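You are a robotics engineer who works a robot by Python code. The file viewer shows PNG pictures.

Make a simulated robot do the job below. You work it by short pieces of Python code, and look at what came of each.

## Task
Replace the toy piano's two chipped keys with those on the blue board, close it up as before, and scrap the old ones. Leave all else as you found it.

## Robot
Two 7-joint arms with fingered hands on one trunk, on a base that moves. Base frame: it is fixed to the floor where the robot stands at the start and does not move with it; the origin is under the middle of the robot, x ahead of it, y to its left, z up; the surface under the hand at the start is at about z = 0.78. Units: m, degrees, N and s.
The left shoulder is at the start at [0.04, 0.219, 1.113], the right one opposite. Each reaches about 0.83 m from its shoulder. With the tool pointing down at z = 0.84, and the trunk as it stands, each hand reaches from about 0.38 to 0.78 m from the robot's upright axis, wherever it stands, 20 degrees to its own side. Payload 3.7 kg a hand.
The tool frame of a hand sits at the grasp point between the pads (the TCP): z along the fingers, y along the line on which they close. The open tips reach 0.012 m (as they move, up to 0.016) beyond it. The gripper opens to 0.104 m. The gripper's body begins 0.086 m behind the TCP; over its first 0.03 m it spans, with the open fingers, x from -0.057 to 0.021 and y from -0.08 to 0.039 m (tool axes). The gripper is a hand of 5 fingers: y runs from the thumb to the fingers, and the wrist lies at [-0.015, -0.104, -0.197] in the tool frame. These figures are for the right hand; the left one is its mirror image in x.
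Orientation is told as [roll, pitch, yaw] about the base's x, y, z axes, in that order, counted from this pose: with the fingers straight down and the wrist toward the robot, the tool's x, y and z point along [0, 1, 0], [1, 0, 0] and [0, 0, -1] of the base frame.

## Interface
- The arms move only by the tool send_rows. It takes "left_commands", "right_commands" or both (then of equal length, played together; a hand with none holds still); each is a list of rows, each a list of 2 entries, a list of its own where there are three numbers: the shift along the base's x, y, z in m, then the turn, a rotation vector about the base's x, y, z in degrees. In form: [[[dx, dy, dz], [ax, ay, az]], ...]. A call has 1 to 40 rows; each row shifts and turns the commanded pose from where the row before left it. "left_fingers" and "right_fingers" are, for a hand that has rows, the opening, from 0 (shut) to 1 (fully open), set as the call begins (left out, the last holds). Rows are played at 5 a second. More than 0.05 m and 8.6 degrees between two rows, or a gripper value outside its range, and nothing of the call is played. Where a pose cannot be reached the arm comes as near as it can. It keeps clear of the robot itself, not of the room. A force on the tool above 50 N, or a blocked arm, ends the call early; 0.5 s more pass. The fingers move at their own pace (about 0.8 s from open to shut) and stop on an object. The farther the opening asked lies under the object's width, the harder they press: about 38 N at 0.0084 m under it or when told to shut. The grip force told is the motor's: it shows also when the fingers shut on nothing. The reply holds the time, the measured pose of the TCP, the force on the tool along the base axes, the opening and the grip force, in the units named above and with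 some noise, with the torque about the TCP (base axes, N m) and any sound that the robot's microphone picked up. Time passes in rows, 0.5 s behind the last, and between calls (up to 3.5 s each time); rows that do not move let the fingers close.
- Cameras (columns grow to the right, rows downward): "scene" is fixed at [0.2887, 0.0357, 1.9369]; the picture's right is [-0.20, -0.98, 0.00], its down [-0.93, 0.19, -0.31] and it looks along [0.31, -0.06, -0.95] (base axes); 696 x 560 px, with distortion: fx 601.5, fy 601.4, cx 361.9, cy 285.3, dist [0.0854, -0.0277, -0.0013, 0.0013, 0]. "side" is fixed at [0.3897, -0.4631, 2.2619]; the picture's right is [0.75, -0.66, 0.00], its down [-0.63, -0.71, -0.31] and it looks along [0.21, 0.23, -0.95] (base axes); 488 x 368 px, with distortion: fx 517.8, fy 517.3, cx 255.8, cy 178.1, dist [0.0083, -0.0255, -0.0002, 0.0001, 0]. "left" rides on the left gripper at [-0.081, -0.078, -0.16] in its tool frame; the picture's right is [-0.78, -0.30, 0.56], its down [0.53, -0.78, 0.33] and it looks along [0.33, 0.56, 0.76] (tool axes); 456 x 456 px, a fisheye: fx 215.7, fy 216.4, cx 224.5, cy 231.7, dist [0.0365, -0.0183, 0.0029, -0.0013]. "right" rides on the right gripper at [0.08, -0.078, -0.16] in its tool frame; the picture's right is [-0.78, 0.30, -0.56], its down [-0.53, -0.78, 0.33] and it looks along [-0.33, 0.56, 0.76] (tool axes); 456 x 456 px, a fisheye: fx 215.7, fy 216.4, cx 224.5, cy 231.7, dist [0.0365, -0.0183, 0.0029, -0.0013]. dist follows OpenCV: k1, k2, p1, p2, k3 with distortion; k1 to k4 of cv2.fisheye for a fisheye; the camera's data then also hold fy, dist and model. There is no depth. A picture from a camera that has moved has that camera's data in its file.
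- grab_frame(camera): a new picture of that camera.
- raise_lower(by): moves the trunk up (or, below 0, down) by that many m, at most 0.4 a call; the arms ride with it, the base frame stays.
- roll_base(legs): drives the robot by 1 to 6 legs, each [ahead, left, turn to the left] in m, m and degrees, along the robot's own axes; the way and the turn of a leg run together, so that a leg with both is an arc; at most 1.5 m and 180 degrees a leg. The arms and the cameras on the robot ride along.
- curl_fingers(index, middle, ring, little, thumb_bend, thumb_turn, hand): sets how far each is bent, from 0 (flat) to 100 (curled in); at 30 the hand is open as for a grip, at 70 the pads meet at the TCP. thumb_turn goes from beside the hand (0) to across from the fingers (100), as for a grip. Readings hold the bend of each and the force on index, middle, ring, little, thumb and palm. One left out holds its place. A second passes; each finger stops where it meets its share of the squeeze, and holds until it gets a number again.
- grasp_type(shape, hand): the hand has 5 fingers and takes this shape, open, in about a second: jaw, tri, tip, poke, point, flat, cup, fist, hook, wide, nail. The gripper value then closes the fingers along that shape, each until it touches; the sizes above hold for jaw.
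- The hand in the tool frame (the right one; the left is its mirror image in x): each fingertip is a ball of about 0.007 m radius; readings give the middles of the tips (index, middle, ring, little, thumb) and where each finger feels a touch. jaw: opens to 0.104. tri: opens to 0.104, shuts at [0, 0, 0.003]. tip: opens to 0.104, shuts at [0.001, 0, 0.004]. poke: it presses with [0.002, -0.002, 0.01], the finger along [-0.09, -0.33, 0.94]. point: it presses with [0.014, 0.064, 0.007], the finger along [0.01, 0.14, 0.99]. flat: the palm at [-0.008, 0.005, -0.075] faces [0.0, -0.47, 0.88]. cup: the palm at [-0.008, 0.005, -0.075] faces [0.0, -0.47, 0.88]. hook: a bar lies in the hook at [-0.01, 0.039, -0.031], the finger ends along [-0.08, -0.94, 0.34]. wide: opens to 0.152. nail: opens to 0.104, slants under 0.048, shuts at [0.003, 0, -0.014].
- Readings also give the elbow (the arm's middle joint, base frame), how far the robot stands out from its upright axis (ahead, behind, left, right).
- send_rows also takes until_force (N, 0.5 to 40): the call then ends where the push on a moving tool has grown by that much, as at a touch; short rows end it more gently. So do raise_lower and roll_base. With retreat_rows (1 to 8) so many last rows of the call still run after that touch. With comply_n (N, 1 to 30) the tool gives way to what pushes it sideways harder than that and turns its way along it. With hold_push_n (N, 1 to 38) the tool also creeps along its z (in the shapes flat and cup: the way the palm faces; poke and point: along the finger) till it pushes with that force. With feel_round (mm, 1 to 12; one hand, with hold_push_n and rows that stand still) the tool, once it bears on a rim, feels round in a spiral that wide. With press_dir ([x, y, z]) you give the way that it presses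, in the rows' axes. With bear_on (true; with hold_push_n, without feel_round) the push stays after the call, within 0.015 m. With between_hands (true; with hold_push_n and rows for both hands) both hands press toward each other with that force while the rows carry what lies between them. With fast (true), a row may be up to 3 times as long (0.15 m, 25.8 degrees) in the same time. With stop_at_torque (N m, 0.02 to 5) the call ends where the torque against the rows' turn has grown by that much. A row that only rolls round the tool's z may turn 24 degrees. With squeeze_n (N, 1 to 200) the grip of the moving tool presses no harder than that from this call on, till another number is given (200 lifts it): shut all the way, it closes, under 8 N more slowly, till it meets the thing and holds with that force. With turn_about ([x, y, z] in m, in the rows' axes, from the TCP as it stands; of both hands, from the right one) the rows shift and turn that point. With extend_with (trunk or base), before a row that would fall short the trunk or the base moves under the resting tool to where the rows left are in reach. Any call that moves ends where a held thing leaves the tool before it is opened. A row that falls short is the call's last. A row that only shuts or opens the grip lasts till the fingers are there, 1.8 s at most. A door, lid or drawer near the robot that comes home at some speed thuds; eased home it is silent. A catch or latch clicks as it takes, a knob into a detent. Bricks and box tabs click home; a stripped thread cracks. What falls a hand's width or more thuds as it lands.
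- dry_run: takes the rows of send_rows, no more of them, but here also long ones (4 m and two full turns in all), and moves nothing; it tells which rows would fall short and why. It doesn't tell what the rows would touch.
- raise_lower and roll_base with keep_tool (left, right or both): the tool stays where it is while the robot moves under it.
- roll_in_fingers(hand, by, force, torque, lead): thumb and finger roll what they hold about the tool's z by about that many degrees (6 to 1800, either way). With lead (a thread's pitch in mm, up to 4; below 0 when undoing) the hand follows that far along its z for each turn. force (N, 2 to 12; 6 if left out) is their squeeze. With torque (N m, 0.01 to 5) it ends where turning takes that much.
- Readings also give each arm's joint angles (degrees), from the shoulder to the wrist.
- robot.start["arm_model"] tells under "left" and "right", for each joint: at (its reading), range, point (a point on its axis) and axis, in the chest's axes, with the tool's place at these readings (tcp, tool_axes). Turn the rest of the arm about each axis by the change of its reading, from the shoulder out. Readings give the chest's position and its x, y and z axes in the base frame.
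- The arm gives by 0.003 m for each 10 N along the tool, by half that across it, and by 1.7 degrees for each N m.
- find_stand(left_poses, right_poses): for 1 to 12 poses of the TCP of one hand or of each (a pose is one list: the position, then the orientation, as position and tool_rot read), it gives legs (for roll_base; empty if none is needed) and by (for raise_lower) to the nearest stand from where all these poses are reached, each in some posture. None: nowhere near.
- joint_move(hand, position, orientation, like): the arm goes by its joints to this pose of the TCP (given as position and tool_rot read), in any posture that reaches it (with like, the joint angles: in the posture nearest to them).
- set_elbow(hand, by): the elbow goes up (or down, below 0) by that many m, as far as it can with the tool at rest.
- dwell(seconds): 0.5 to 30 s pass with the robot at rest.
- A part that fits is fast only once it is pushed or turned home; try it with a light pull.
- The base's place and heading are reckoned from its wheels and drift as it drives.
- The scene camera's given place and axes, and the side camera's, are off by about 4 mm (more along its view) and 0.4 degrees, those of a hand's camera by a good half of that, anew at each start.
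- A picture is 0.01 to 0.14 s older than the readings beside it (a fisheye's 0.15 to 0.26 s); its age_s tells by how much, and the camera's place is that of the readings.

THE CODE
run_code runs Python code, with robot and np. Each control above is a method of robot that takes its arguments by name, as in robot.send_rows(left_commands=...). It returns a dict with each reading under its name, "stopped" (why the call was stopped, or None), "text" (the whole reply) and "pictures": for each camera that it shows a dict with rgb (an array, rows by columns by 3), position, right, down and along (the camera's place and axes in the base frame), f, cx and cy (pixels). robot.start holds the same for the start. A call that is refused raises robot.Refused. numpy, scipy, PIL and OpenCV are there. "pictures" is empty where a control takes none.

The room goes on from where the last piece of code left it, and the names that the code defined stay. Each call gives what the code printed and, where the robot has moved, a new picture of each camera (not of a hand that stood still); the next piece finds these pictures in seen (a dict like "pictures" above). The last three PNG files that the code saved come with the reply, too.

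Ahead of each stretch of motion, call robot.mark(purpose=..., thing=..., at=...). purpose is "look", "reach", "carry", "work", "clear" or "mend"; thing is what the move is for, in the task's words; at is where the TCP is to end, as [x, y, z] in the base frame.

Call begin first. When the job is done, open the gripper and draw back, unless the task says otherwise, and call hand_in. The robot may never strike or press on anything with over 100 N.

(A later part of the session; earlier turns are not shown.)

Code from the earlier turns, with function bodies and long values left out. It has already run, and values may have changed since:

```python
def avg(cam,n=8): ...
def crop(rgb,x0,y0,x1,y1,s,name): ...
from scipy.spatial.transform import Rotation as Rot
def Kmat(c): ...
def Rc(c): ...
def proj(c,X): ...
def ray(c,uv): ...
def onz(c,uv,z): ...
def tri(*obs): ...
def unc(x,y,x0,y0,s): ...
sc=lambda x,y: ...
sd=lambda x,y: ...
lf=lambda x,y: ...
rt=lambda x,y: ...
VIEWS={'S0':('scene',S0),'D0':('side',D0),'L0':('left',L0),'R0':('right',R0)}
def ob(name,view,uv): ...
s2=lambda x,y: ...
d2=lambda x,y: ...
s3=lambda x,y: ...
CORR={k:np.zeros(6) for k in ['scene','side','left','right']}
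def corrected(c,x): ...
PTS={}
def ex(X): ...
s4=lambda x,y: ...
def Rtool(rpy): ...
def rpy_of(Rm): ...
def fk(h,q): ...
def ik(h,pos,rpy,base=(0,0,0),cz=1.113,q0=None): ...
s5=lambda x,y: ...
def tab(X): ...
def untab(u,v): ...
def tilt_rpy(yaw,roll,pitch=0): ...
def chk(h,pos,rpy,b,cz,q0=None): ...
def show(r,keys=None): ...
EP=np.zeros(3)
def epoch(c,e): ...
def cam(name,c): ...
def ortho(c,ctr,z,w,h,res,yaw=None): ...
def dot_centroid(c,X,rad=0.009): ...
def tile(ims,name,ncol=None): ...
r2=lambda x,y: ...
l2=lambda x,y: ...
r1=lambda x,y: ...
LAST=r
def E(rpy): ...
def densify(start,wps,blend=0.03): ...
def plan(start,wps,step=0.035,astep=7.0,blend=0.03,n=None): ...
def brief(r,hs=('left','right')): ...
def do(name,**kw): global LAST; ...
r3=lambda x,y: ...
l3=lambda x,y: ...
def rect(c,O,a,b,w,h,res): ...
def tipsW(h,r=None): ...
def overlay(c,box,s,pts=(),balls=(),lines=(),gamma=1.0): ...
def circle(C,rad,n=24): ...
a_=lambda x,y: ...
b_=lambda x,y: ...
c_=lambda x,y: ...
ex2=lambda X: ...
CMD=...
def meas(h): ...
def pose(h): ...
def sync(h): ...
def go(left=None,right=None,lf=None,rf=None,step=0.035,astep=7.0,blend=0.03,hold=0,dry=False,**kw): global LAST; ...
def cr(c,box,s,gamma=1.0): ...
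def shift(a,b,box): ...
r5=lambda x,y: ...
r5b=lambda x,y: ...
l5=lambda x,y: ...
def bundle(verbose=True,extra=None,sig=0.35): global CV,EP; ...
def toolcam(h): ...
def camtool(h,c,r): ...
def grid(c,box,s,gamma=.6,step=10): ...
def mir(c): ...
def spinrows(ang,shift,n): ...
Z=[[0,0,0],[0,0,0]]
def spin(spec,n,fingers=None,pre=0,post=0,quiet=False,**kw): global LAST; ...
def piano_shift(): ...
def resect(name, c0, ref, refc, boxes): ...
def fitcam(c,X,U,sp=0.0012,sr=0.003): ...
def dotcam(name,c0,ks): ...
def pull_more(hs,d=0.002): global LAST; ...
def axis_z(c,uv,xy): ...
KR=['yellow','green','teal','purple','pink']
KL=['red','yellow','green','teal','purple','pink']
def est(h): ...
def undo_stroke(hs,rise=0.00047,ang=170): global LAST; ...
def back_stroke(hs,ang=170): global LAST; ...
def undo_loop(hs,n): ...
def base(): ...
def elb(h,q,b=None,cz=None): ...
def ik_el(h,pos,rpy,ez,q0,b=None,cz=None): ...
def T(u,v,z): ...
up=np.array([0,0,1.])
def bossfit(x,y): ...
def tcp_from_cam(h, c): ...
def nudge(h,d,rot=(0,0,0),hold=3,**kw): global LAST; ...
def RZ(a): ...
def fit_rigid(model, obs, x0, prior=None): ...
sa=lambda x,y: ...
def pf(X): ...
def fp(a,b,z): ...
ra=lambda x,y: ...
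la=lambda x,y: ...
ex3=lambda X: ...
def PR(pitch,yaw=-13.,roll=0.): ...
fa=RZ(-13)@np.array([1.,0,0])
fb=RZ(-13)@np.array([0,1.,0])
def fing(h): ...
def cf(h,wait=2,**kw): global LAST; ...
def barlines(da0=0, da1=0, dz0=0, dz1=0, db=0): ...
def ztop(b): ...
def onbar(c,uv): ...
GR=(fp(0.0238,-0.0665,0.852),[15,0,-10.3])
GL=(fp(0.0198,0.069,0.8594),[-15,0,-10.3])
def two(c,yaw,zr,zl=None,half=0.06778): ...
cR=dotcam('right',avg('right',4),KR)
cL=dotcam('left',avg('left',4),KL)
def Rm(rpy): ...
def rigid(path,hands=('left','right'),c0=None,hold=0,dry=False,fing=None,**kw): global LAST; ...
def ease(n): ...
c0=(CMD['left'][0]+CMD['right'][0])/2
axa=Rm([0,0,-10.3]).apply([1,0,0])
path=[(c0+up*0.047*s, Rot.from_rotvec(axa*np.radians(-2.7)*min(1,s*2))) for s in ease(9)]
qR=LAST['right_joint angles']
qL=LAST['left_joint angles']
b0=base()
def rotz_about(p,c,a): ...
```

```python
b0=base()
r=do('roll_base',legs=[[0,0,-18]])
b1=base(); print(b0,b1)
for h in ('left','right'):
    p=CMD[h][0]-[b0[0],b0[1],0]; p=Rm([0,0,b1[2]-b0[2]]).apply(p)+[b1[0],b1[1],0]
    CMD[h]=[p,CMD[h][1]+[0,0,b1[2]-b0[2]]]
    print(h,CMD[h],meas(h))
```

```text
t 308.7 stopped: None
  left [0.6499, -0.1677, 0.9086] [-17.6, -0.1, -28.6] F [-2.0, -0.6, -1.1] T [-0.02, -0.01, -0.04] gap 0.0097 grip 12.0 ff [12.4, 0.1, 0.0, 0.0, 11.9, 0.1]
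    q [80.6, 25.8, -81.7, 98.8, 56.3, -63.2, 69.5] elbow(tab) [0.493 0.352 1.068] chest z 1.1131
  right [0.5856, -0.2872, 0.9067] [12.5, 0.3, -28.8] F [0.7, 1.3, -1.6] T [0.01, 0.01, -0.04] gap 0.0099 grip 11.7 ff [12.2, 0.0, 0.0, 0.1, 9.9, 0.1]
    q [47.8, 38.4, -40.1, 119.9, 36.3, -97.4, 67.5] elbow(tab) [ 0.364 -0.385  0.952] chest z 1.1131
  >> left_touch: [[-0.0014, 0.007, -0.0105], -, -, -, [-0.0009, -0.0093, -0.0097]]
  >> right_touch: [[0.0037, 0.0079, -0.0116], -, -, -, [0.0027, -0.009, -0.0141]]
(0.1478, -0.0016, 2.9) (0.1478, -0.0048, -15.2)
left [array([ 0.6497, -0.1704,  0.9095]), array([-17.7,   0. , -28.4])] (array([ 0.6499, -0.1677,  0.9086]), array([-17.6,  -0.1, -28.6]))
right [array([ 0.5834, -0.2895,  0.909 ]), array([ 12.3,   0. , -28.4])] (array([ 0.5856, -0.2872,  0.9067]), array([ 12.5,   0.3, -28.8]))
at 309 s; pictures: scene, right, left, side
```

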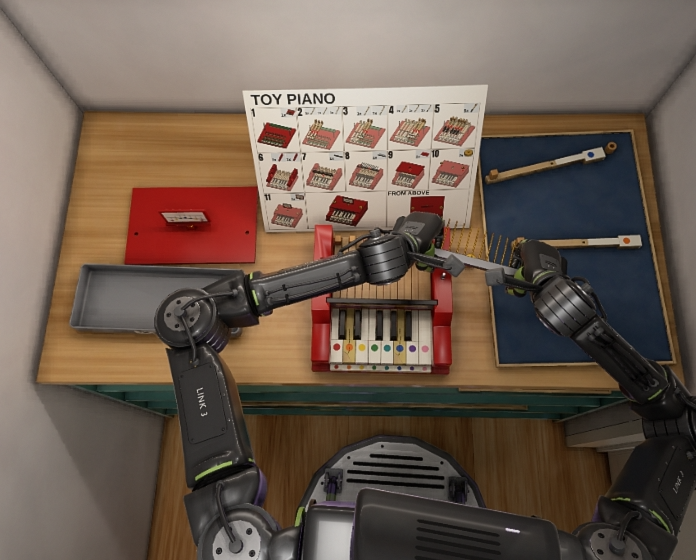

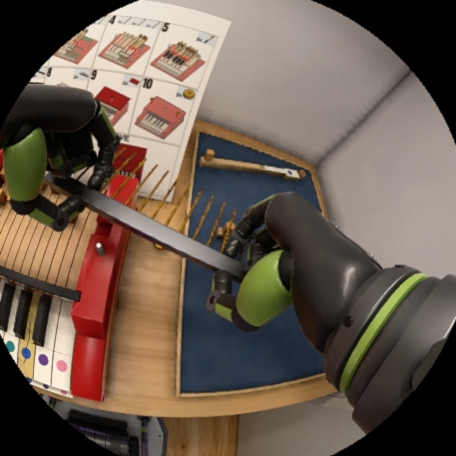

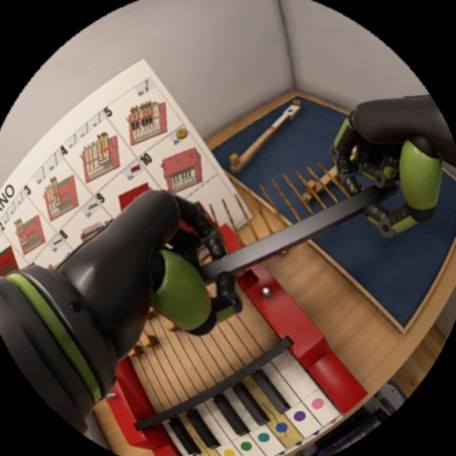

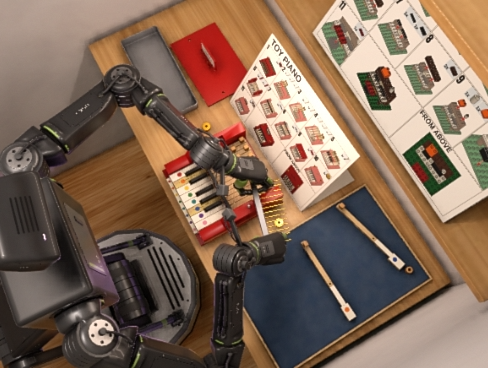

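```python
def spline(pts,n):
    from scipy.interpolate import BSpline
    pts=np.array(pts); k=min(3,len(pts)-1)
    kn=np.r_[[0]*k,np.linspace(0,1,len(pts)-k+1),[1]*k]
    sp=BSpline(kn,pts,k); t=np.linspace(0,1,400); P=sp(t)
    s=np.r_[0,np.cumsum(np.linalg.norm(np.diff(P[:,:3],axis=0),axis=1))]
    return np.array([[np.interp(e*s[-1],s,P[:,j]) for j in range(P.shape[1])] for e in ease(n)])
c0=(CMD['left'][0]+CMD['right'][0])/2
P=spline([c0,T(0.615,-0.21,0.909),T(0.59,-0.285,0.89),T(0.59,-0.285,0.83),T(0.59,-0.285,0.792)],20)
print([np.round(tab(p),3).tolist() for p in P[::2]])
path=[(p,Rot.identity()) for p in P]
r=rigid(path,dry=True)
```

```text
[[0.651, -0.094, 0.909], [0.646, -0.109, 0.909], [0.639, -0.134, 0.909], [0.628, -0.168, 0.907], [0.616, -0.206, 0.904], [0.603, -0.245, 0.894], [0.594, -0.274, 0.869], [0.59, -0.284, 0.836], [0.59, -0.285, 0.809], [0.59, -0.285, 0.794]]
every row is in reach
left fingertips at the last pose, as now bent (base frame): [[0.559, -0.347, 0.805], [0.559, -0.318, 0.846], [0.565, -0.302, 0.847], [0.571, -0.29, 0.848], [0.535, -0.334, 0.807]]
right fingertips at the last pose, as now bent (base frame): [[0.494, -0.468, 0.804], [0.471, -0.48, 0.847], [0.46, -0.494, 0.849], [0.454, -0.506, 0.851], [0.47, -0.457, 0.806]]
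at 309 s; pictures: scene, side
```

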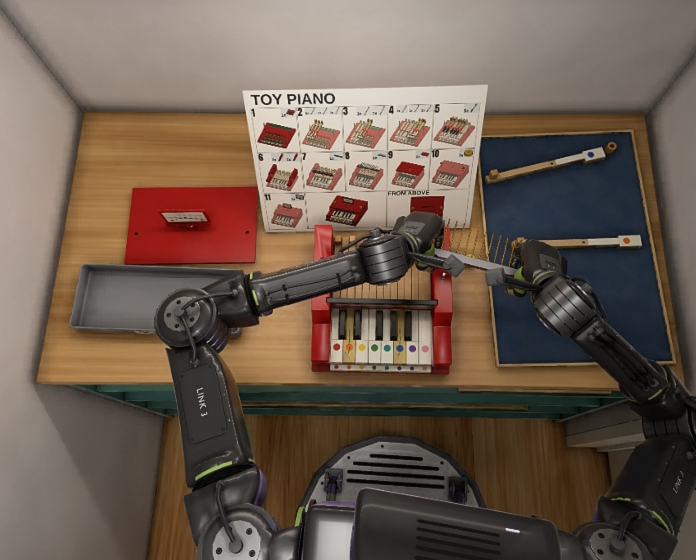

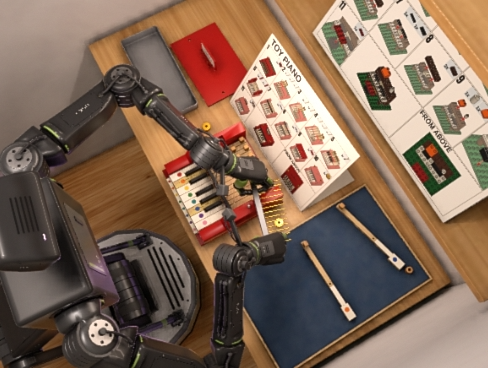

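```python
P=spline([c0,T(0.615,-0.21,0.909),T(0.59,-0.285,0.89),T(0.59,-0.285,0.83),T(0.59,-0.285,0.790)],22)
r=rigid([(p,Rot.identity()) for p in P],hold=2)
```

```text
t 313.6 stopped: None
  left [0.5481, -0.3424, 0.7892] [-17.6, -0.1, -28.6] F [-0.6, 0.7, -0.8] T [0.0, 0.01, -0.04] gap 0.0098 grip 11.7 ff [11.5, 0.0, 0.1, 0.0, 11.0, 0.0]
    q [70.1, -7.0, -92.6, 74.4, 36.9, -59.4, 86.3] elbow(tab) [0.486 0.175 1.004] chest z 1.1148
  right [0.4824, -0.4631, 0.7884] [12.5, 0.3, -28.8] F [0.4, -1.0, -2.1] T [-0.02, 0.03, -0.03] gap 0.0098 grip 12.1 ff [12.2, 0.1, 0.1, 0.0, 9.8, 0.0]
    q [5.0, 72.0, -19.8, 115.5, 45.7, -52.1, 56.5] elbow(tab) [ 0.185 -0.488  1.012] chest z 1.1148
  >> left_mean force: [-0.25, -0.18, -1.44]
  >> left_touch: [[-0.0004, 0.0076, -0.0101], -, -, -, [-0.0004, -0.0092, -0.0101]]
  >> right_mean force: [0.43, -0.45, -1.8]
  >> right_touch: [[0.0047, 0.0083, -0.0118], -, -, -, [0.0038, -0.0093, -0.0147]]
  >> left joints allow a turn about the tool's z of: [40.0, -40.0]
  >> right joints allow a turn about the tool's z of: [130.0, -200.0]
at 314 s; pictures: scene, right, left, side
```

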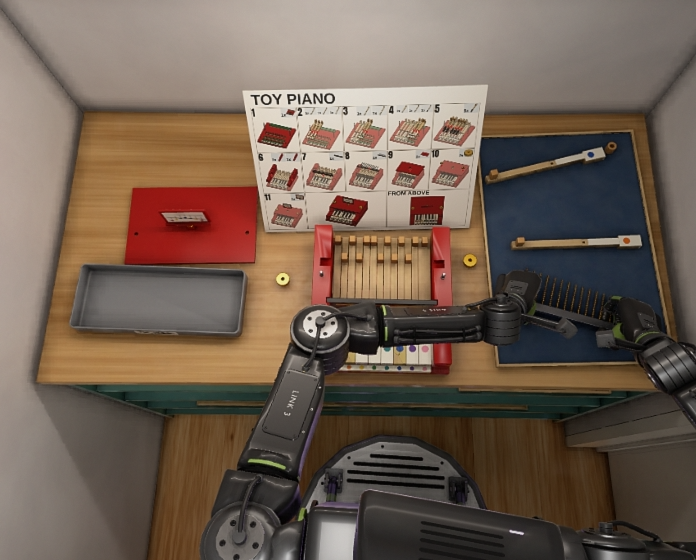

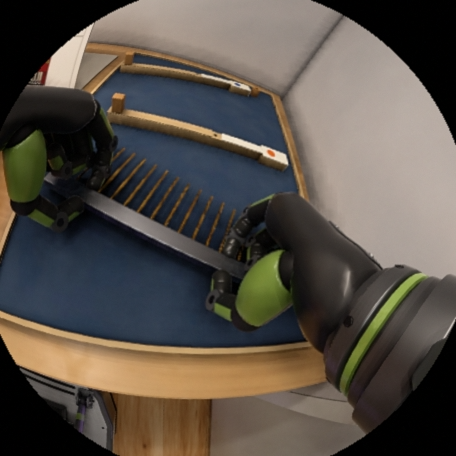

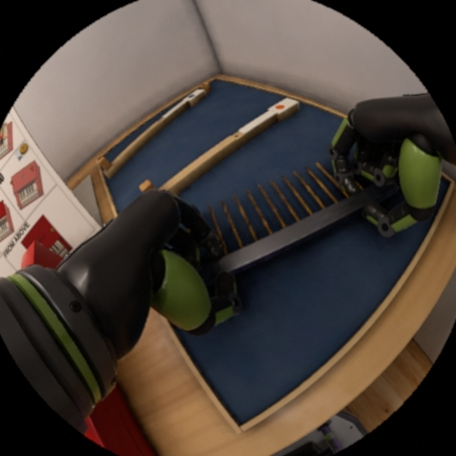

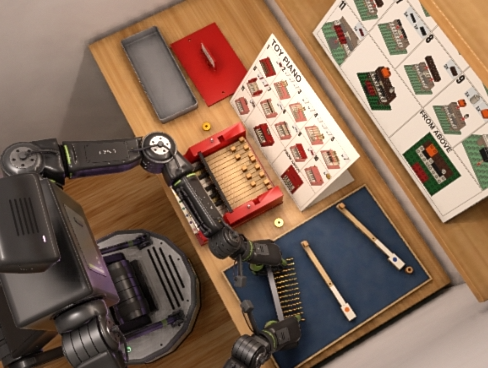

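```python
c0=(CMD['left'][0]+CMD['right'][0])/2
r=rigid([(c0-up*0.002*k,Rot.identity()) for k in range(1,9)],until_force=2.5)
print(CMD)
r=do('dwell',seconds=0.5)
```

```text
t 315.2 stopped: stopped in row 5 (left hand): the force on the tool changed by as much as was asked; the commanded pose now lies on the row's line, as far along as the tool got
  left [0.5488, -0.3435, 0.7841] [-17.6, -0.1, -28.6] F [0.3, 0.1, -1.8] T [0.01, 0.03, 0.02] gap 0.0098 grip 12.2 ff [11.7, 0.1, 0.1, 0.0, 11.2, 0.0]
    q [69.4, -7.1, -92.8, 73.9, 36.3, -59.0, 86.3] elbow(tab) [0.485 0.177 1.005] chest z 1.1148
  right [0.4827, -0.4631, 0.7804] [12.5, 0.3, -28.8] F [0.5, -0.1, -1.1] T [0.01, -0.01, -0.03] gap 0.0098 grip 11.9 ff [12.2, 0.0, 0.1, 0.0, 10.0, 0.0]
    q [4.8, 71.2, -20.2, 114.8, 44.9, -51.6, 56.3] elbow(tab) [ 0.188 -0.488  1.009] chest z 1.1148
  >> left_touch: [[-0.0008, 0.0075, -0.0102], -, -, -, [-0.0013, -0.0089, -0.01]]
  >> right_touch: [[0.0044, 0.0081, -0.0124], -, -, -, [0.0039, -0.0082, -0.0141]]
  >> left joints allow a turn about the tool's z of: [40.0, -40.0]
  >> right joints allow a turn about the tool's z of: [130.0, -30.0]
  >> stopped in row 5 (left hand): the force on the tool changed by as much as was asked; the commanded pose now lies on the row's line, as far along as the tool got
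{'left': [array([ 0.5481, -0.3455,  0.7843]), array([-17.7,   0. , -28.4])], 'right': [array([ 0.4819, -0.4646,  0.7797]), array([ 12.3,   0. , -28.4])]}
t 315.7 stopped: None
  left [0.5487, -0.3435, 0.7842] [-17.6, -0.1, -28.5] F [0.0, 1.2, -1.7] T [-0.01, 0.01, 0.01] gap 0.0097 grip 12.3 ff [11.8, 0.0, 0.1, 0.0, 11.4, 0.1]
    q [69.4, -7.1, -92.7, 73.9, 36.2, -59.0, 86.3] elbow(tab) [0.485 0.177 1.005] chest z 1.1148
  right [0.4826, -0.463, 0.7805] [12.5, 0.3, -28.8] F [-0.4, 0.8, -1.8] T [0.04, 0.01, -0.05] gap 0.0098 grip 12.1 ff [12.3, 0.0, 0.0, 0.0, 10.0, 0.1]
    q [4.7, 71.2, -20.2, 114.8, 44.8, -51.6, 56.3] elbow(tab) [ 0.188 -0.488  1.009] chest z 1.1148
  >> left_mean force: [0.21, -0.16, -1.26]
  >> left_touch: [[-0.0006, 0.0066, -0.0106], -, -, -, [0.0006, -0.0092, -0.0099]]
  >> right_mean force: [0.05, -0.31, -1.13]
  >> right_touch: [[0.0051, 0.0075, -0.0124], -, -, -, [0.0047, -0.0088, -0.014]]
at 316 s; pictures: scene, right, left, side
```

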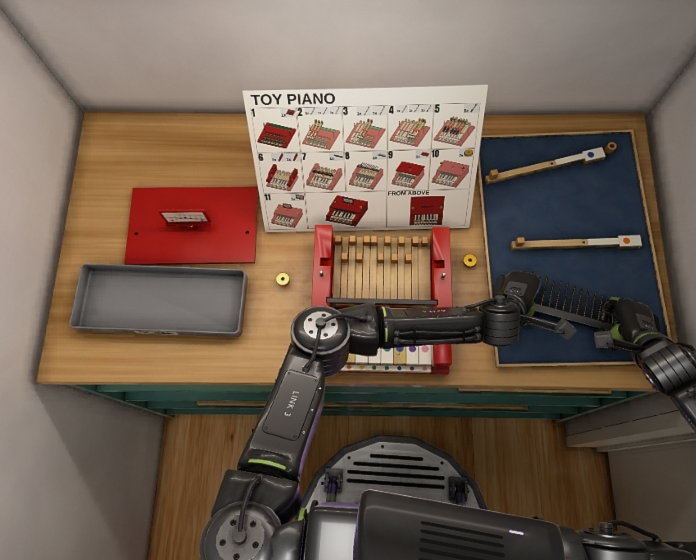

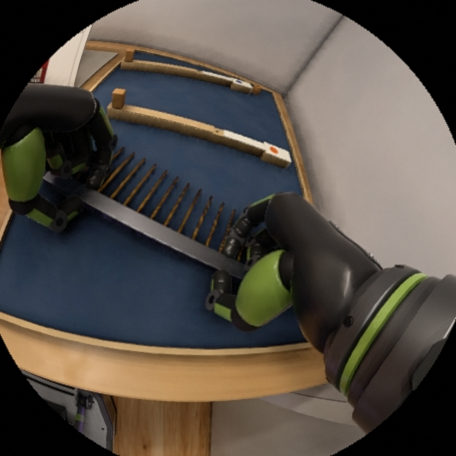

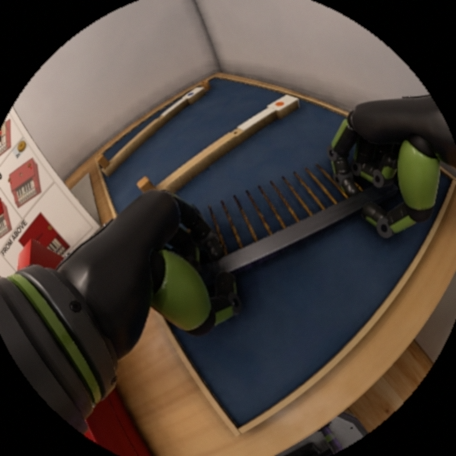

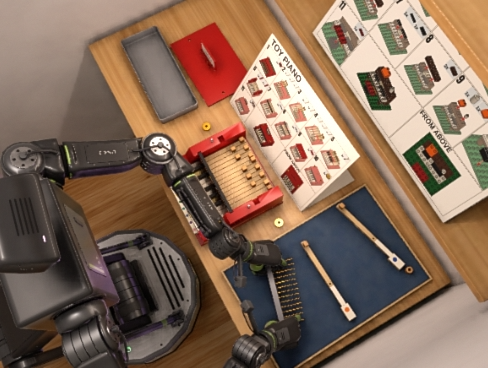

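```python
r=robot.send_rows(left_commands=[[[0,0,-0.001],[0,0,0]]]*2+[Z]*3,right_commands=[[[0,0,-0.0007],[0,0,0]]]*2+[Z]*3); LAST=r; brief(r)
CMD['left'][0]=CMD['left'][0]-up*0.002; CMD['right'][0]=CMD['right'][0]-up*0.0014
cR=avg('right',4); cL=avg('left',4)
tile([cr(cR,(30,110,280,340),3.5,0.55),cr(cL,(176,110,426,340),3.5,0.55)],'a.png')
```

```text
t 316.7 stopped: None
  left [0.5487, -0.3436, 0.7839] [-17.6, -0.2, -28.6] F [0.4, -0.3, 2.0] T [-0.01, -0.01, 0.02] gap 0.0098 grip 11.6 ff [13.3, 0.0, 0.1, 0.1, 12.2, 0.0]
    q [69.3, -7.2, -92.7, 73.8, 36.2, -58.9, 86.2] elbow(tab) [0.485 0.174 1.004] chest z 1.1149
  right [0.4824, -0.463, 0.7801] [12.5, 0.2, -28.8] F [0.1, 0.3, 0.9] T [-0.01, 0.0, -0.04] gap 0.0099 grip 11.7 ff [12.7, 0.1, 0.1, 0.0, 12.5, 0.0]
    q [4.7, 71.1, -20.3, 114.7, 44.8, -51.6, 56.2] elbow(tab) [ 0.189 -0.487  1.006] chest z 1.1149
  >> left_mean force: [0.34, 0.16, 2.04]
  >> left_touch: [[-0.0002, 0.0072, -0.0094], -, -, -, [-0.0005, -0.0096, -0.0098]]
  >> right_mean force: [0.6, -0.68, -0.59]
  >> right_touch: [[0.0053, 0.008, -0.0117], -, -, -, [0.003, -0.0089, -0.0119]]
  >> left joints allow a turn about the tool's z of: [40.0, -40.0]
  >> right joints allow a turn about the tool's z of: [130.0, -30.0]
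at 317 s; pictures: scene, side, a.png
```

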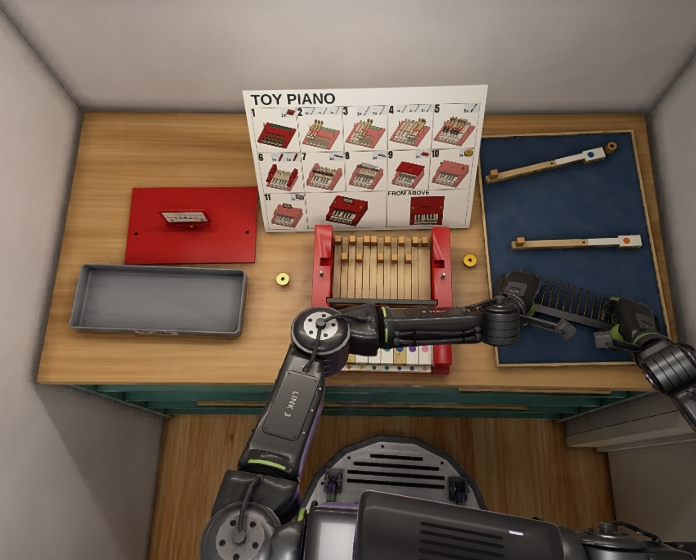

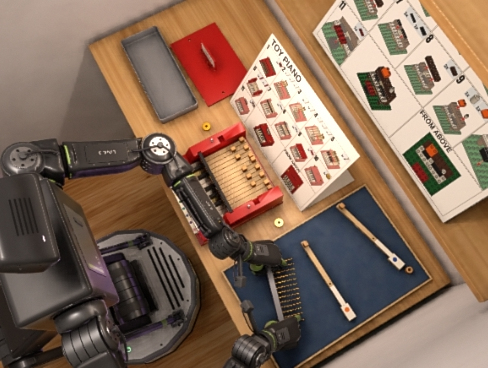

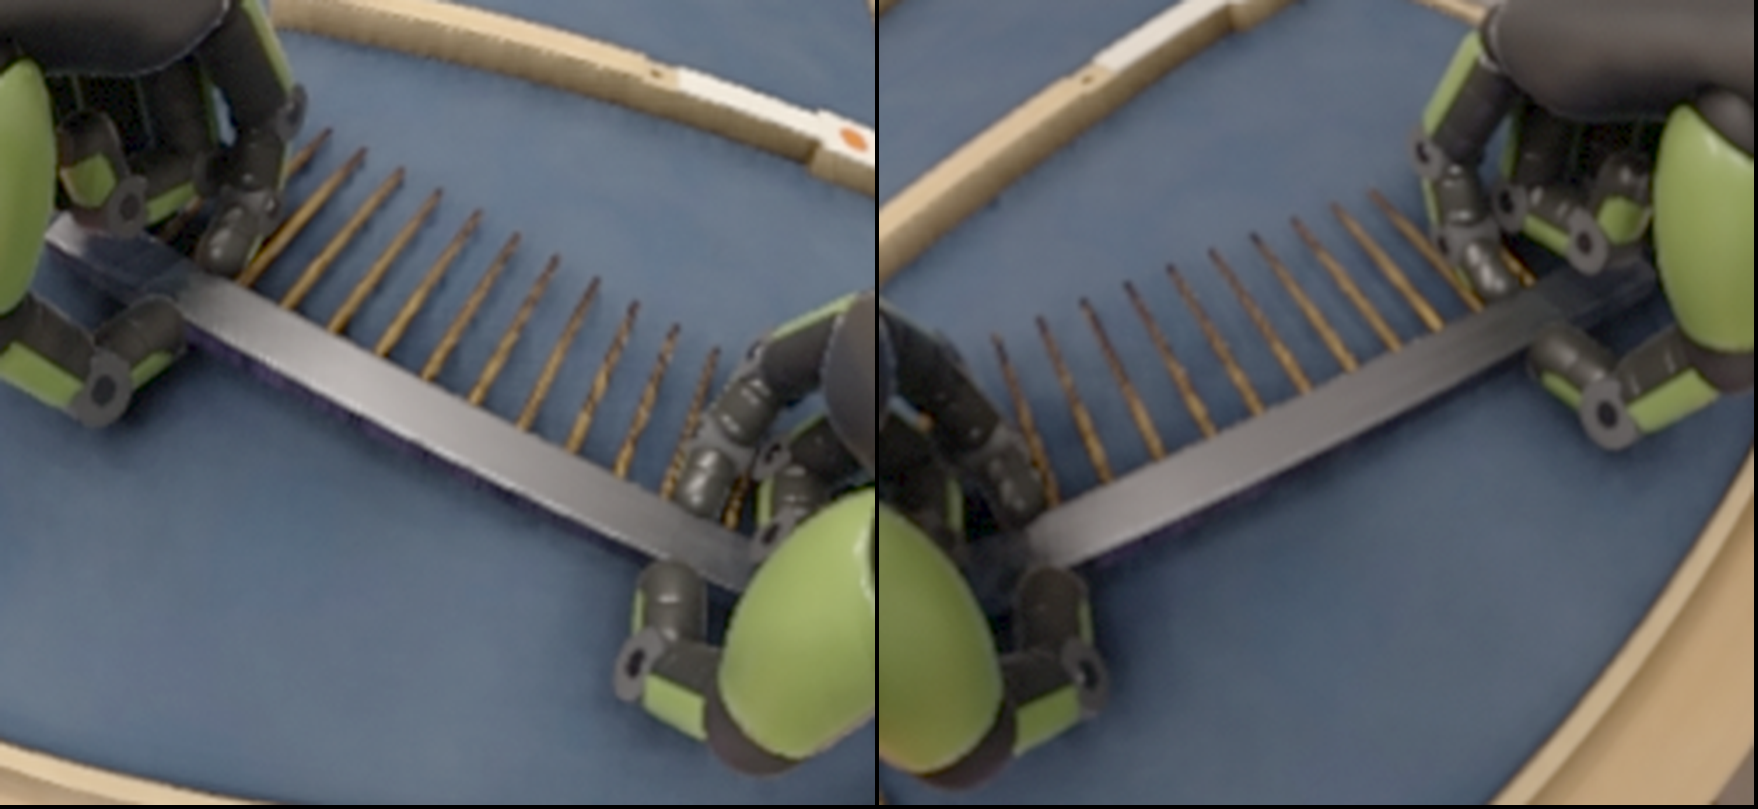

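```python
BAR_PARK={'left':(CMD['left'][0].copy(),CMD['left'][1].copy(),meas('left'),list(LAST['left_joint angles'])),'right':(CMD['right'][0].copy(),CMD['right'][1].copy(),meas('right'),list(LAST['right_joint angles'])),'base':base()}
VIEWS['R15']=('right',cR); VIEWS['L15']=('left',cL)
robot.mark(purpose='clear',thing='tine bar',at=(CMD['right'][0]+up*0.05).tolist())
r=go(left=[(CMD['left'][0]+up*0.001,CMD['left'][1])],right=[(CMD['right'][0]+up*0.0001,CMD['right'][1])],lf=0.25,rf=0.25,hold=3)
cR=avg('right',4); cL=avg('left',4); VIEWS['R16']=('right',cR); VIEWS['L16']=('left',cL)
BAR_OPEN={h:(CMD[h][0].copy(),CMD[h][1].copy(),meas(h)) for h in ('left','right')}
r=go(left=[(CMD['left'][0]+up*0.012,CMD['left'][1]),(CMD['left'][0]+up*0.045,CMD['left'][1])],right=[(CMD['right'][0]+up*0.012,CMD['right'][1]),(CMD['right'][0]+up*0.045,CMD['right'][1])],step=0.01)
cR2=avg('right',6); cL2=avg('left',6); VIEWS['R17']=('right',cR2); VIEWS['L17']=('left',cL2)
tile([cr(cR,(30,110,280,340),3.5,0.55),cr(cL,(176,110,426,340),3.5,0.55)],'a.png')
tile([cr(cR2,(30,30,330,330),3,0.7),cr(cL2,(100,30,400,330),3,0.7)],'b.png')
```

```text
t 318.0 stopped: None
  left [0.547, -0.3436, 0.7826] [-17.5, -0.3, -28.8] F [-0.7, -1.2, 0.6] T [-0.05, -0.02, -0.04] gap 0.0306 grip 0.1 ff [1.6, 0.1, 0.0, 0.0, 0.0, 0.0]
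    q [69.2, -7.2, -92.8, 73.7, 36.1, -58.8, 86.2] elbow(tab) [0.486 0.175 1.003] chest z 1.1149
  right [0.4816, -0.4628, 0.7816] [12.5, 0.3, -28.8] F [0.5, 0.0, 0.1] T [0.01, 0.01, 0.02] gap 0.0319 grip 3.1 ff [0.6, 0.1, 0.1, 0.0, 0.4, 0.1]
    q [4.7, 71.1, -20.3, 114.7, 44.9, -51.6, 56.2] elbow(tab) [ 0.19  -0.488  1.007] chest z 1.1149
  >> left_mean force: [-0.56, -0.56, 1.33]
  >> left_touch: [[0.0042, 0.0226, -0.012], -, -, -, -]
  >> right_mean force: [0.28, -0.36, 1.08]
  >> right_touch: [[-0.0009, 0.0176, -0.0079], -, -, -, [-0.0032, -0.0268, -0.0083]]
  >> left joints allow a turn about the tool's z of: [40.0, -40.0]
  >> right joints allow a turn about the tool's z of: [130.0, -30.0]
    left meas-cmd mm [-1.1  1.9 -0.7] [ 0.2 -0.3 -0.4]
    right meas-cmd mm [-0.3  1.8  3.2] [ 0.2  0.3 -0.4]
t 318.9 stopped: stopped in row 3 (right hand): the held thing left the tool; the commanded pose is now the measured one
  left [0.549, -0.343, 0.7863] [-17.6, -0.3, -28.8] F [-0.1, 0.2, 0.4] T [-0.02, -0.04, -0.01] gap 0.0264 grip 0.1 ff [0.3, 0.0, 0.0, 0.0, 0.0, 0.1]
    q [69.4, -7.1, -92.4, 73.8, 36.3, -59.1, 85.9] elbow(tab) [0.483 0.176 1.005] chest z 1.1149
  right [0.482, -0.4627, 0.7841] [12.5, 0.2, -28.8] F [0.2, -0.5, -0.2] T [-0.04, -0.01, 0.0] gap 0.026 grip 0.0 ff [0.0, 0.0, 0.0, 0.1, 0.0, 0.0]
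    q [4.7, 71.4, -20.1, 115.0, 45.1, -51.6, 56.3] elbow(tab) [ 0.186 -0.49   1.01 ] chest z 1.1149
  >> left joints allow a turn about the tool's z of: [40.0, -40.0]
  >> right joints allow a turn about the tool's z of: [130.0, -200.0]
  >> stopped in row 3 (right hand): the held thing left the tool; the commanded pose is now the measured one
    left meas-cmd mm [0.9 2.5 0.1] [ 0.1 -0.3 -0.4]
    right meas-cmd mm [ 0.1  1.9 -0. ] [ 0.2  0.2 -0.4]
at 319 s; pictures: scene, right, left, side, a.png, b.png
```

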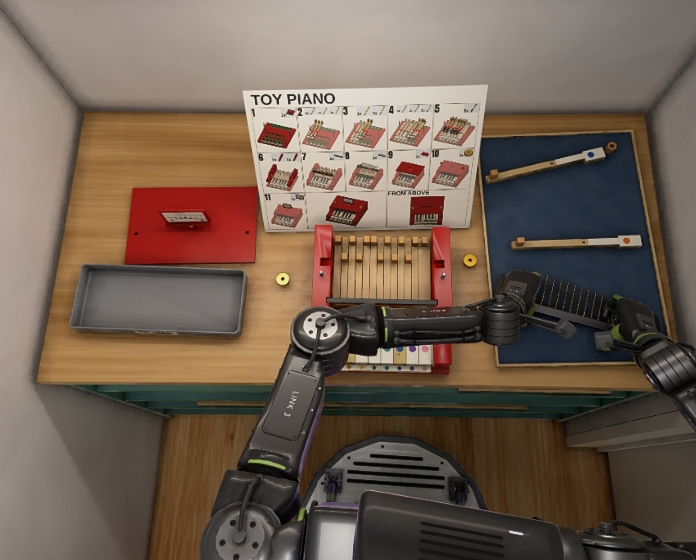

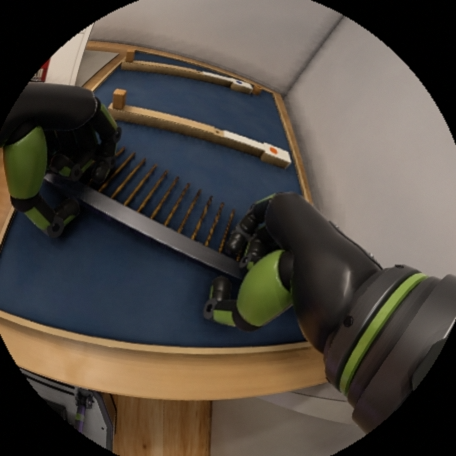

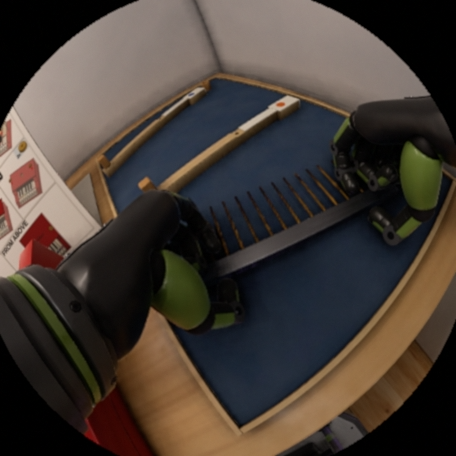

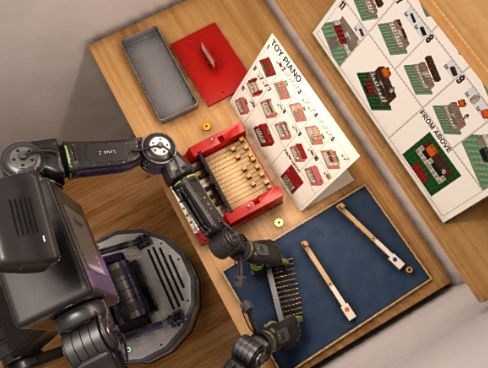

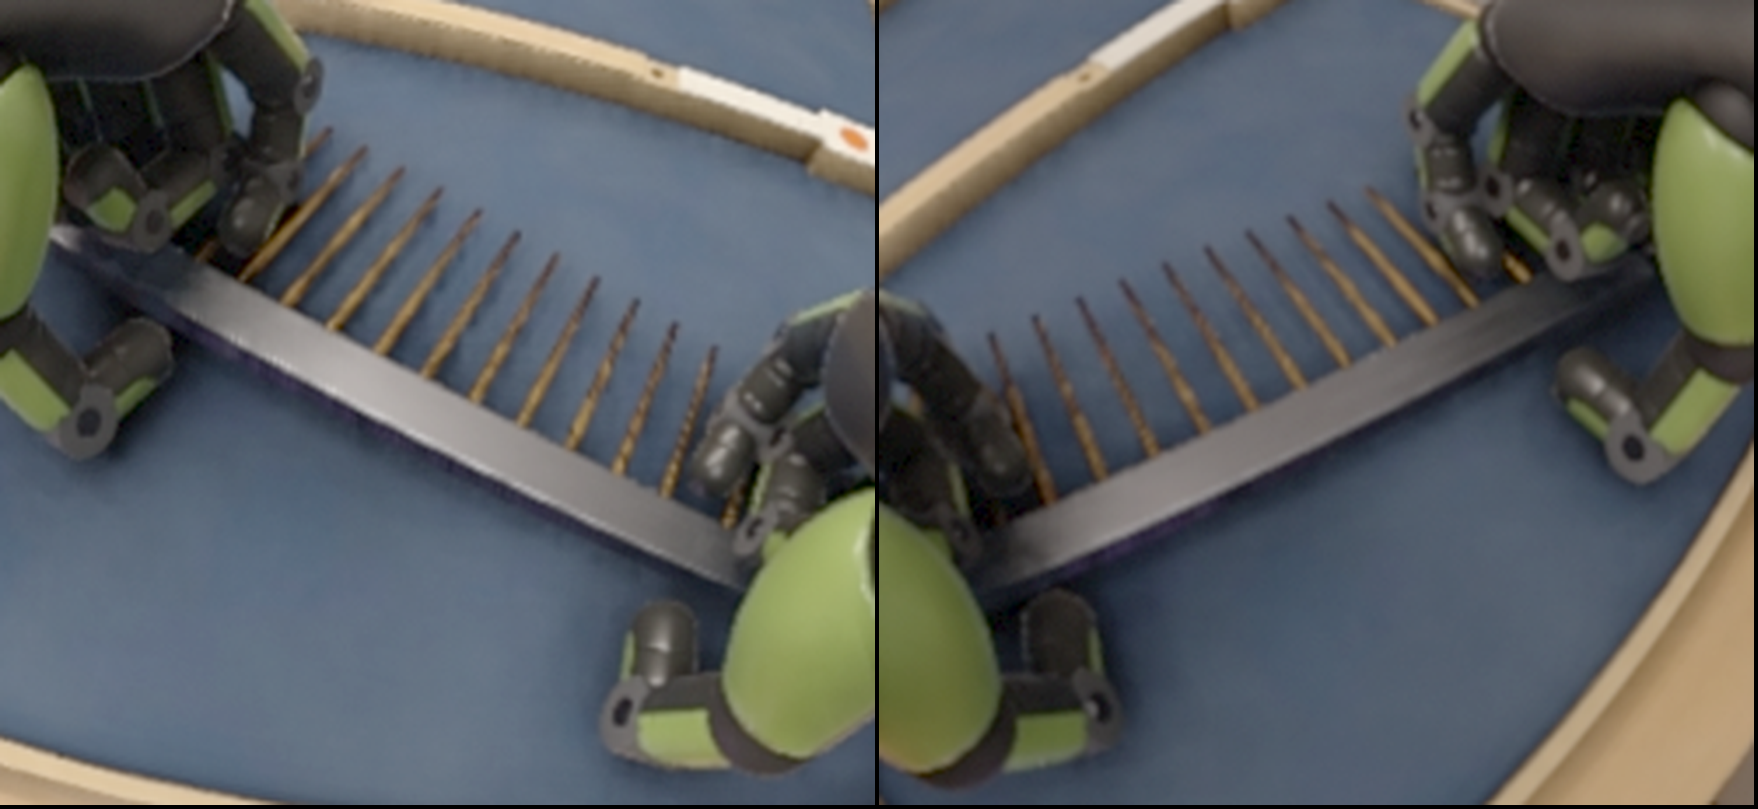

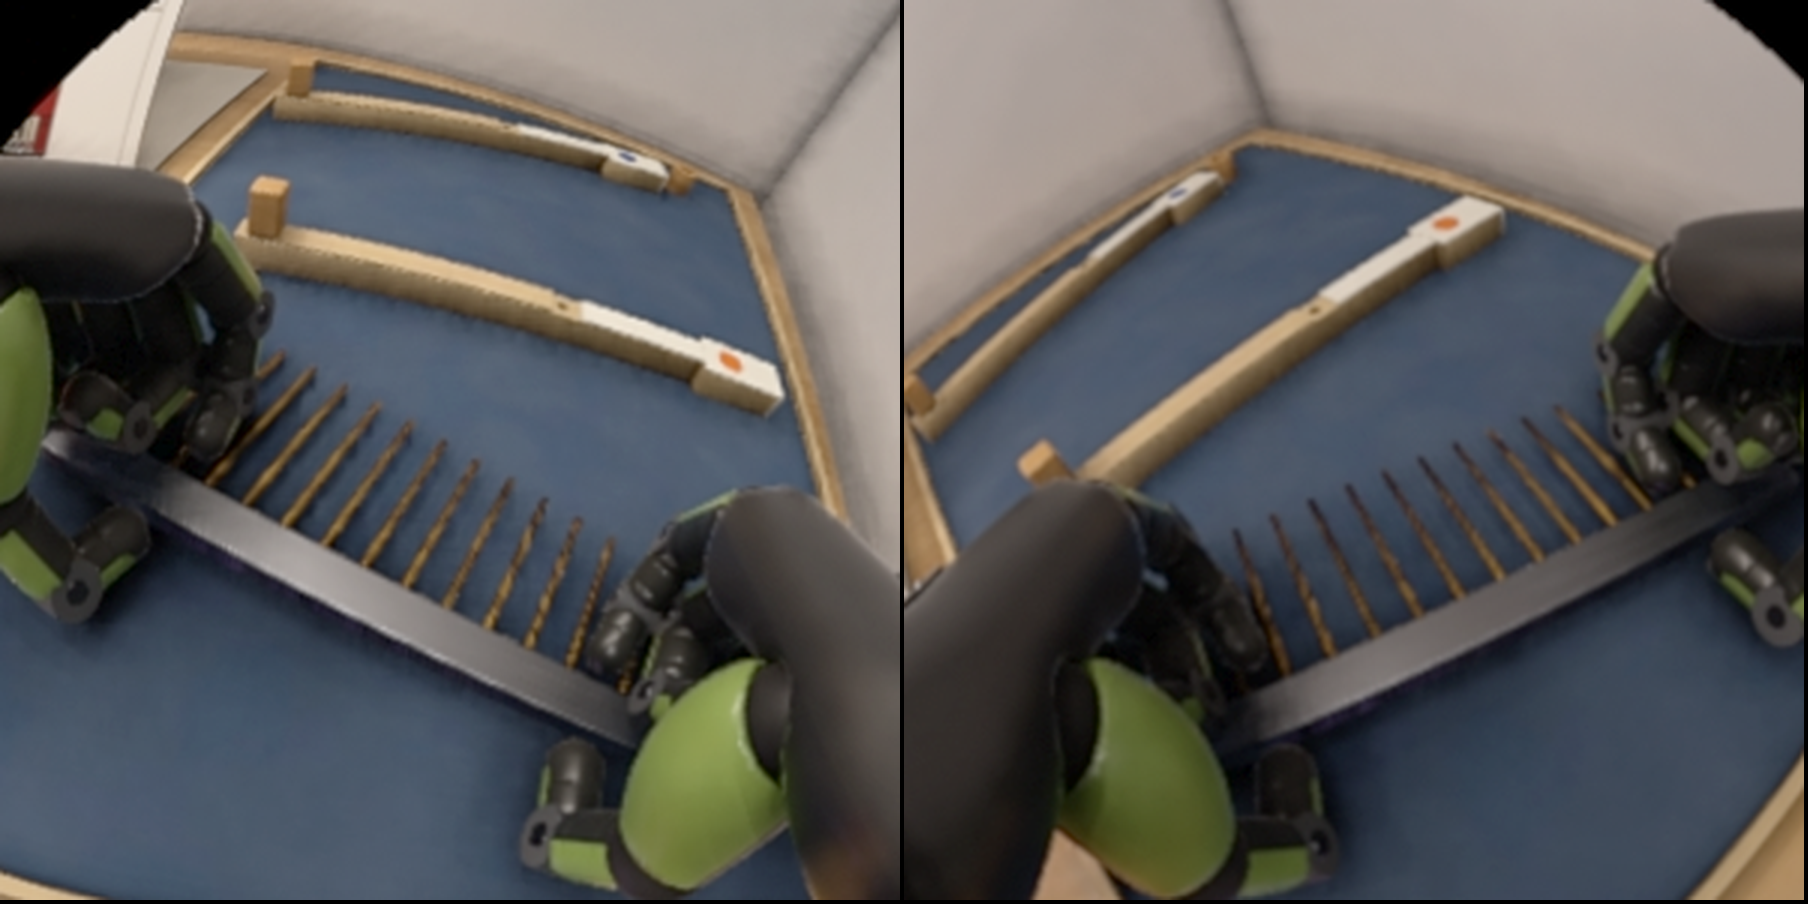

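```python
pl=CMD['left'][0].copy(); pr=CMD['right'][0].copy()
hov=fp(-0.048,0.0,0.915)
robot.mark(purpose='reach',thing='black rail over the keys',at=fp(-0.048,0,0.858).tolist())
Lw=[(pl+up*0.03,CMD['left'][1]),(pl+up*0.10,CMD['left'][1]),(fp(-0.048,-0.15,0.935),[-8,0,-20]),(hov,[0,0,-13])]
Rw=[(pr+up*0.03,CMD['right'][1]),(pr+up*0.14,[6,0,-25])]
r=go(left=Lw,right=Rw,dry=True)
r=go(left=Lw,right=Rw,step=0.03)
r=do('grasp_type',shape='tri',hand='left')
cL=avg('left',6); cR=avg('right',6)
VIEWS['L18']=('left',cL); VIEWS['R18']=('right',cR)
tile([cr(cL,(0,0,456,456),2),cr(cR,(0,0,456,456),2)],'a.png')
```

```text
13 rows every row is in reach
left fingertips at the last pose, as now bent (base frame): [[0.614, -0.058, 0.927], [0.593, -0.041, 0.961], [0.594, -0.025, 0.969], [0.596, -0.014, 0.976], [0.575, -0.048, 0.929]]
right fingertips at the last pose, as now bent (base frame): [[0.501, -0.471, 0.938], [0.474, -0.473, 0.97], [0.463, -0.488, 0.978], [0.457, -0.498, 0.983], [0.464, -0.454, 0.939]]
t 322.5 stopped: None
  left [0.5955, -0.0506, 0.9132] [0.4, -0.4, -13.1] F [-0.5, 0.8, -0.1] T [0.0, -0.03, 0.0] gap 0.0264 grip 0.1 ff [0.1, 0.1, 0.1, 0.1, 0.0, 0.0]
    q [85.0, 32.4, -86.1, 122.6, 49.7, -94.0, 89.5] elbow(tab) [0.482 0.387 1.096] chest z 1.1188
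  right [0.4818, -0.4641, 0.9228] [6.1, 0.2, -25.5] F [-0.7, 0.5, -0.5] T [-0.03, -0.04, 0.01] gap 0.026 grip 0.1 ff [0.1, 0.0, 0.1, 0.0, 0.0, 0.1]
    q [24.4, 75.9, -16.5, 121.8, 60.5, -74.2, 48.6] elbow(tab) [ 0.209 -0.499  1.051] chest z 1.1188
  >> left joints allow a turn about the tool's z of: [240.0, -90.0]
  >> right joints allow a turn about the tool's z of: [130.0, -200.0]
    left meas-cmd mm [ 0.2  4.  -1.8] [ 0.4 -0.4 -0.1]
    right meas-cmd mm [-0.1  0.5 -1.3] [ 0.1  0.2 -0.5]
t 323.4 stopped: None
  left [0.5957, -0.0506, 0.9133] [0.4, -0.4, -13.1] F [-0.6, 0.4, -0.7] T [0.01, -0.01, 0.01] gap 0.0942 grip 0.1 ff [0.1, 0.0, 0.1, 0.0, 0.0, 0.0]
    q [85.0, 32.4, -86.1, 122.6, 49.7, -94.0, 89.5] elbow(tab) [0.482 0.387 1.096] chest z 1.1188
at 324 s; pictures: scene, right, left, side, a.png
```

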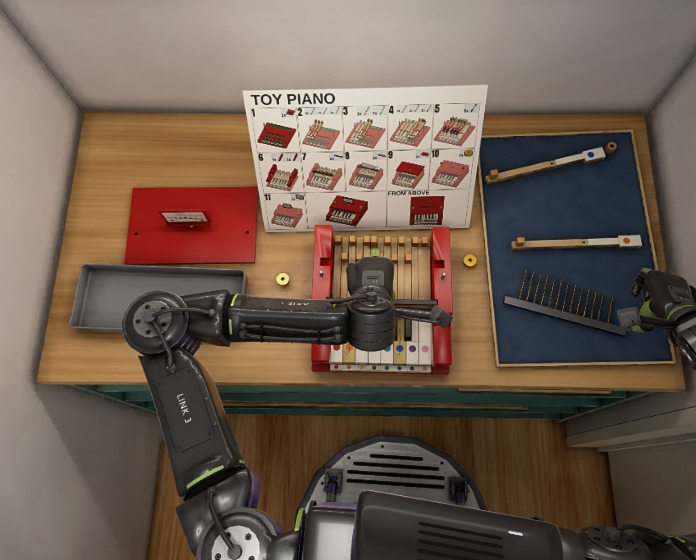

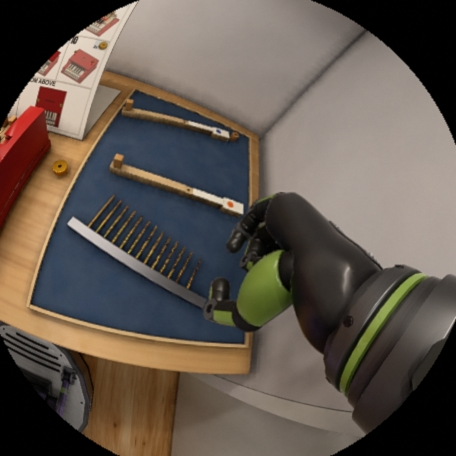

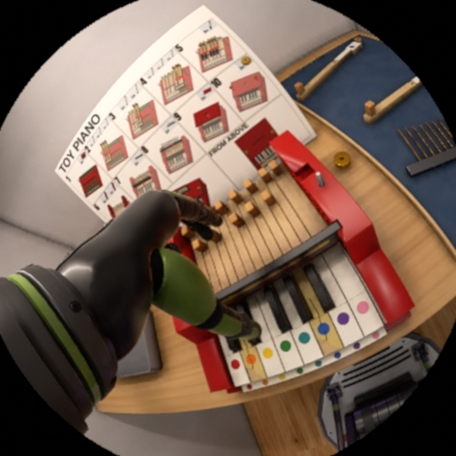

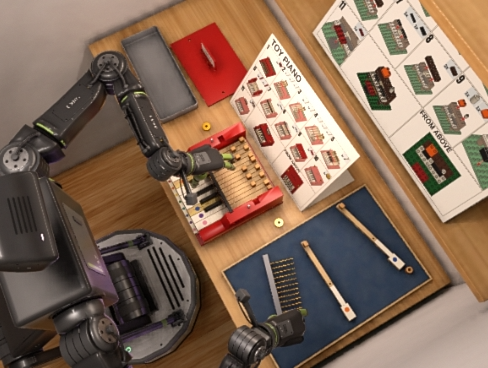

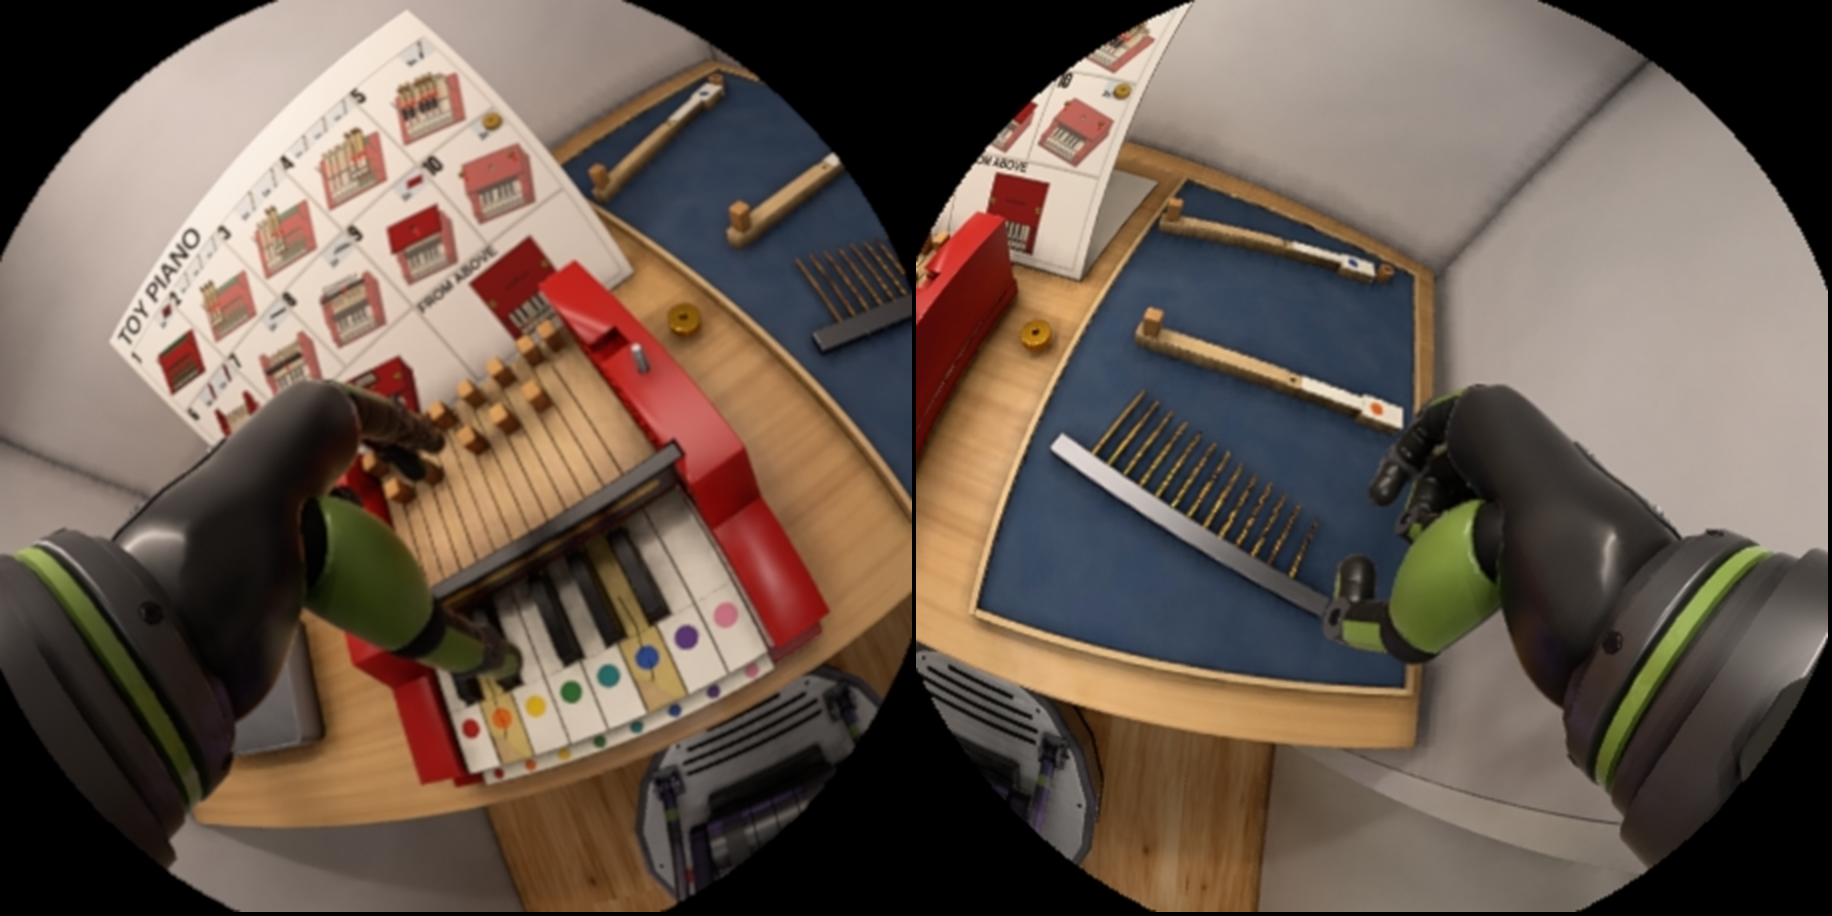

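```python
print(EP, CORR.keys() if isinstance(CORR,dict) else CORR)
c0_=cam('left',cL)
a=overlay(c0_,(200,200,420,400),4,pts=[PTS[k] for k in ['red','yellow','green','teal','blue','purple','pink','studR']])
cLd=dotcam('left',cL,['red','yellow','green','teal','purple','pink'])
p,o=tcp_from_cam('left',cLd); print(pf(p),o,'meas',pf(meas('left')[0]),meas('left')[1],'cmd',pf(CMD['left'][0]))
RL_=[(fp(-0.0517,-0.1003,0.8695),fp(-0.0517,0.1003,0.8695)),(fp(-0.0441,-0.1003,0.8695),fp(-0.0441,0.1003,0.8695)),(fp(-0.0517,-0.1003,0.8345),fp(-0.0517,0.1003,0.8345))]
b=overlay(cLd,(210,205,360,330),6.4,pts=[PTS[k] for k in ['studR']],lines=RL_,gamma=0.6)
tile([a,b],'a.png')
print(LAST['left_fingertips'],LAST['left_bend'])
```

```text
[-0.0018 -0.0009 -0.0012] dict_keys(['scene', 'side', 'left', 'right'])
[-0.0471  0.0044  0.9131] [  0.2357  -0.2337 -13.1154] meas [-0.0485  0.004   0.9133] [  0.4  -0.4 -13.1] cmd [-0.048  0.     0.915]
[[-0.0073, 0.0568, 0.0023], [0.0091, 0.0559, 0.0046], [0.025, -0.0064, -0.0552], [0.036, -0.0081, -0.062], [-0.0011, -0.0587, 0.002]] [32.0, 33.0, 95.0, 96.0, 34.0, 98.0]
at 324 s; pictures: a.png
```

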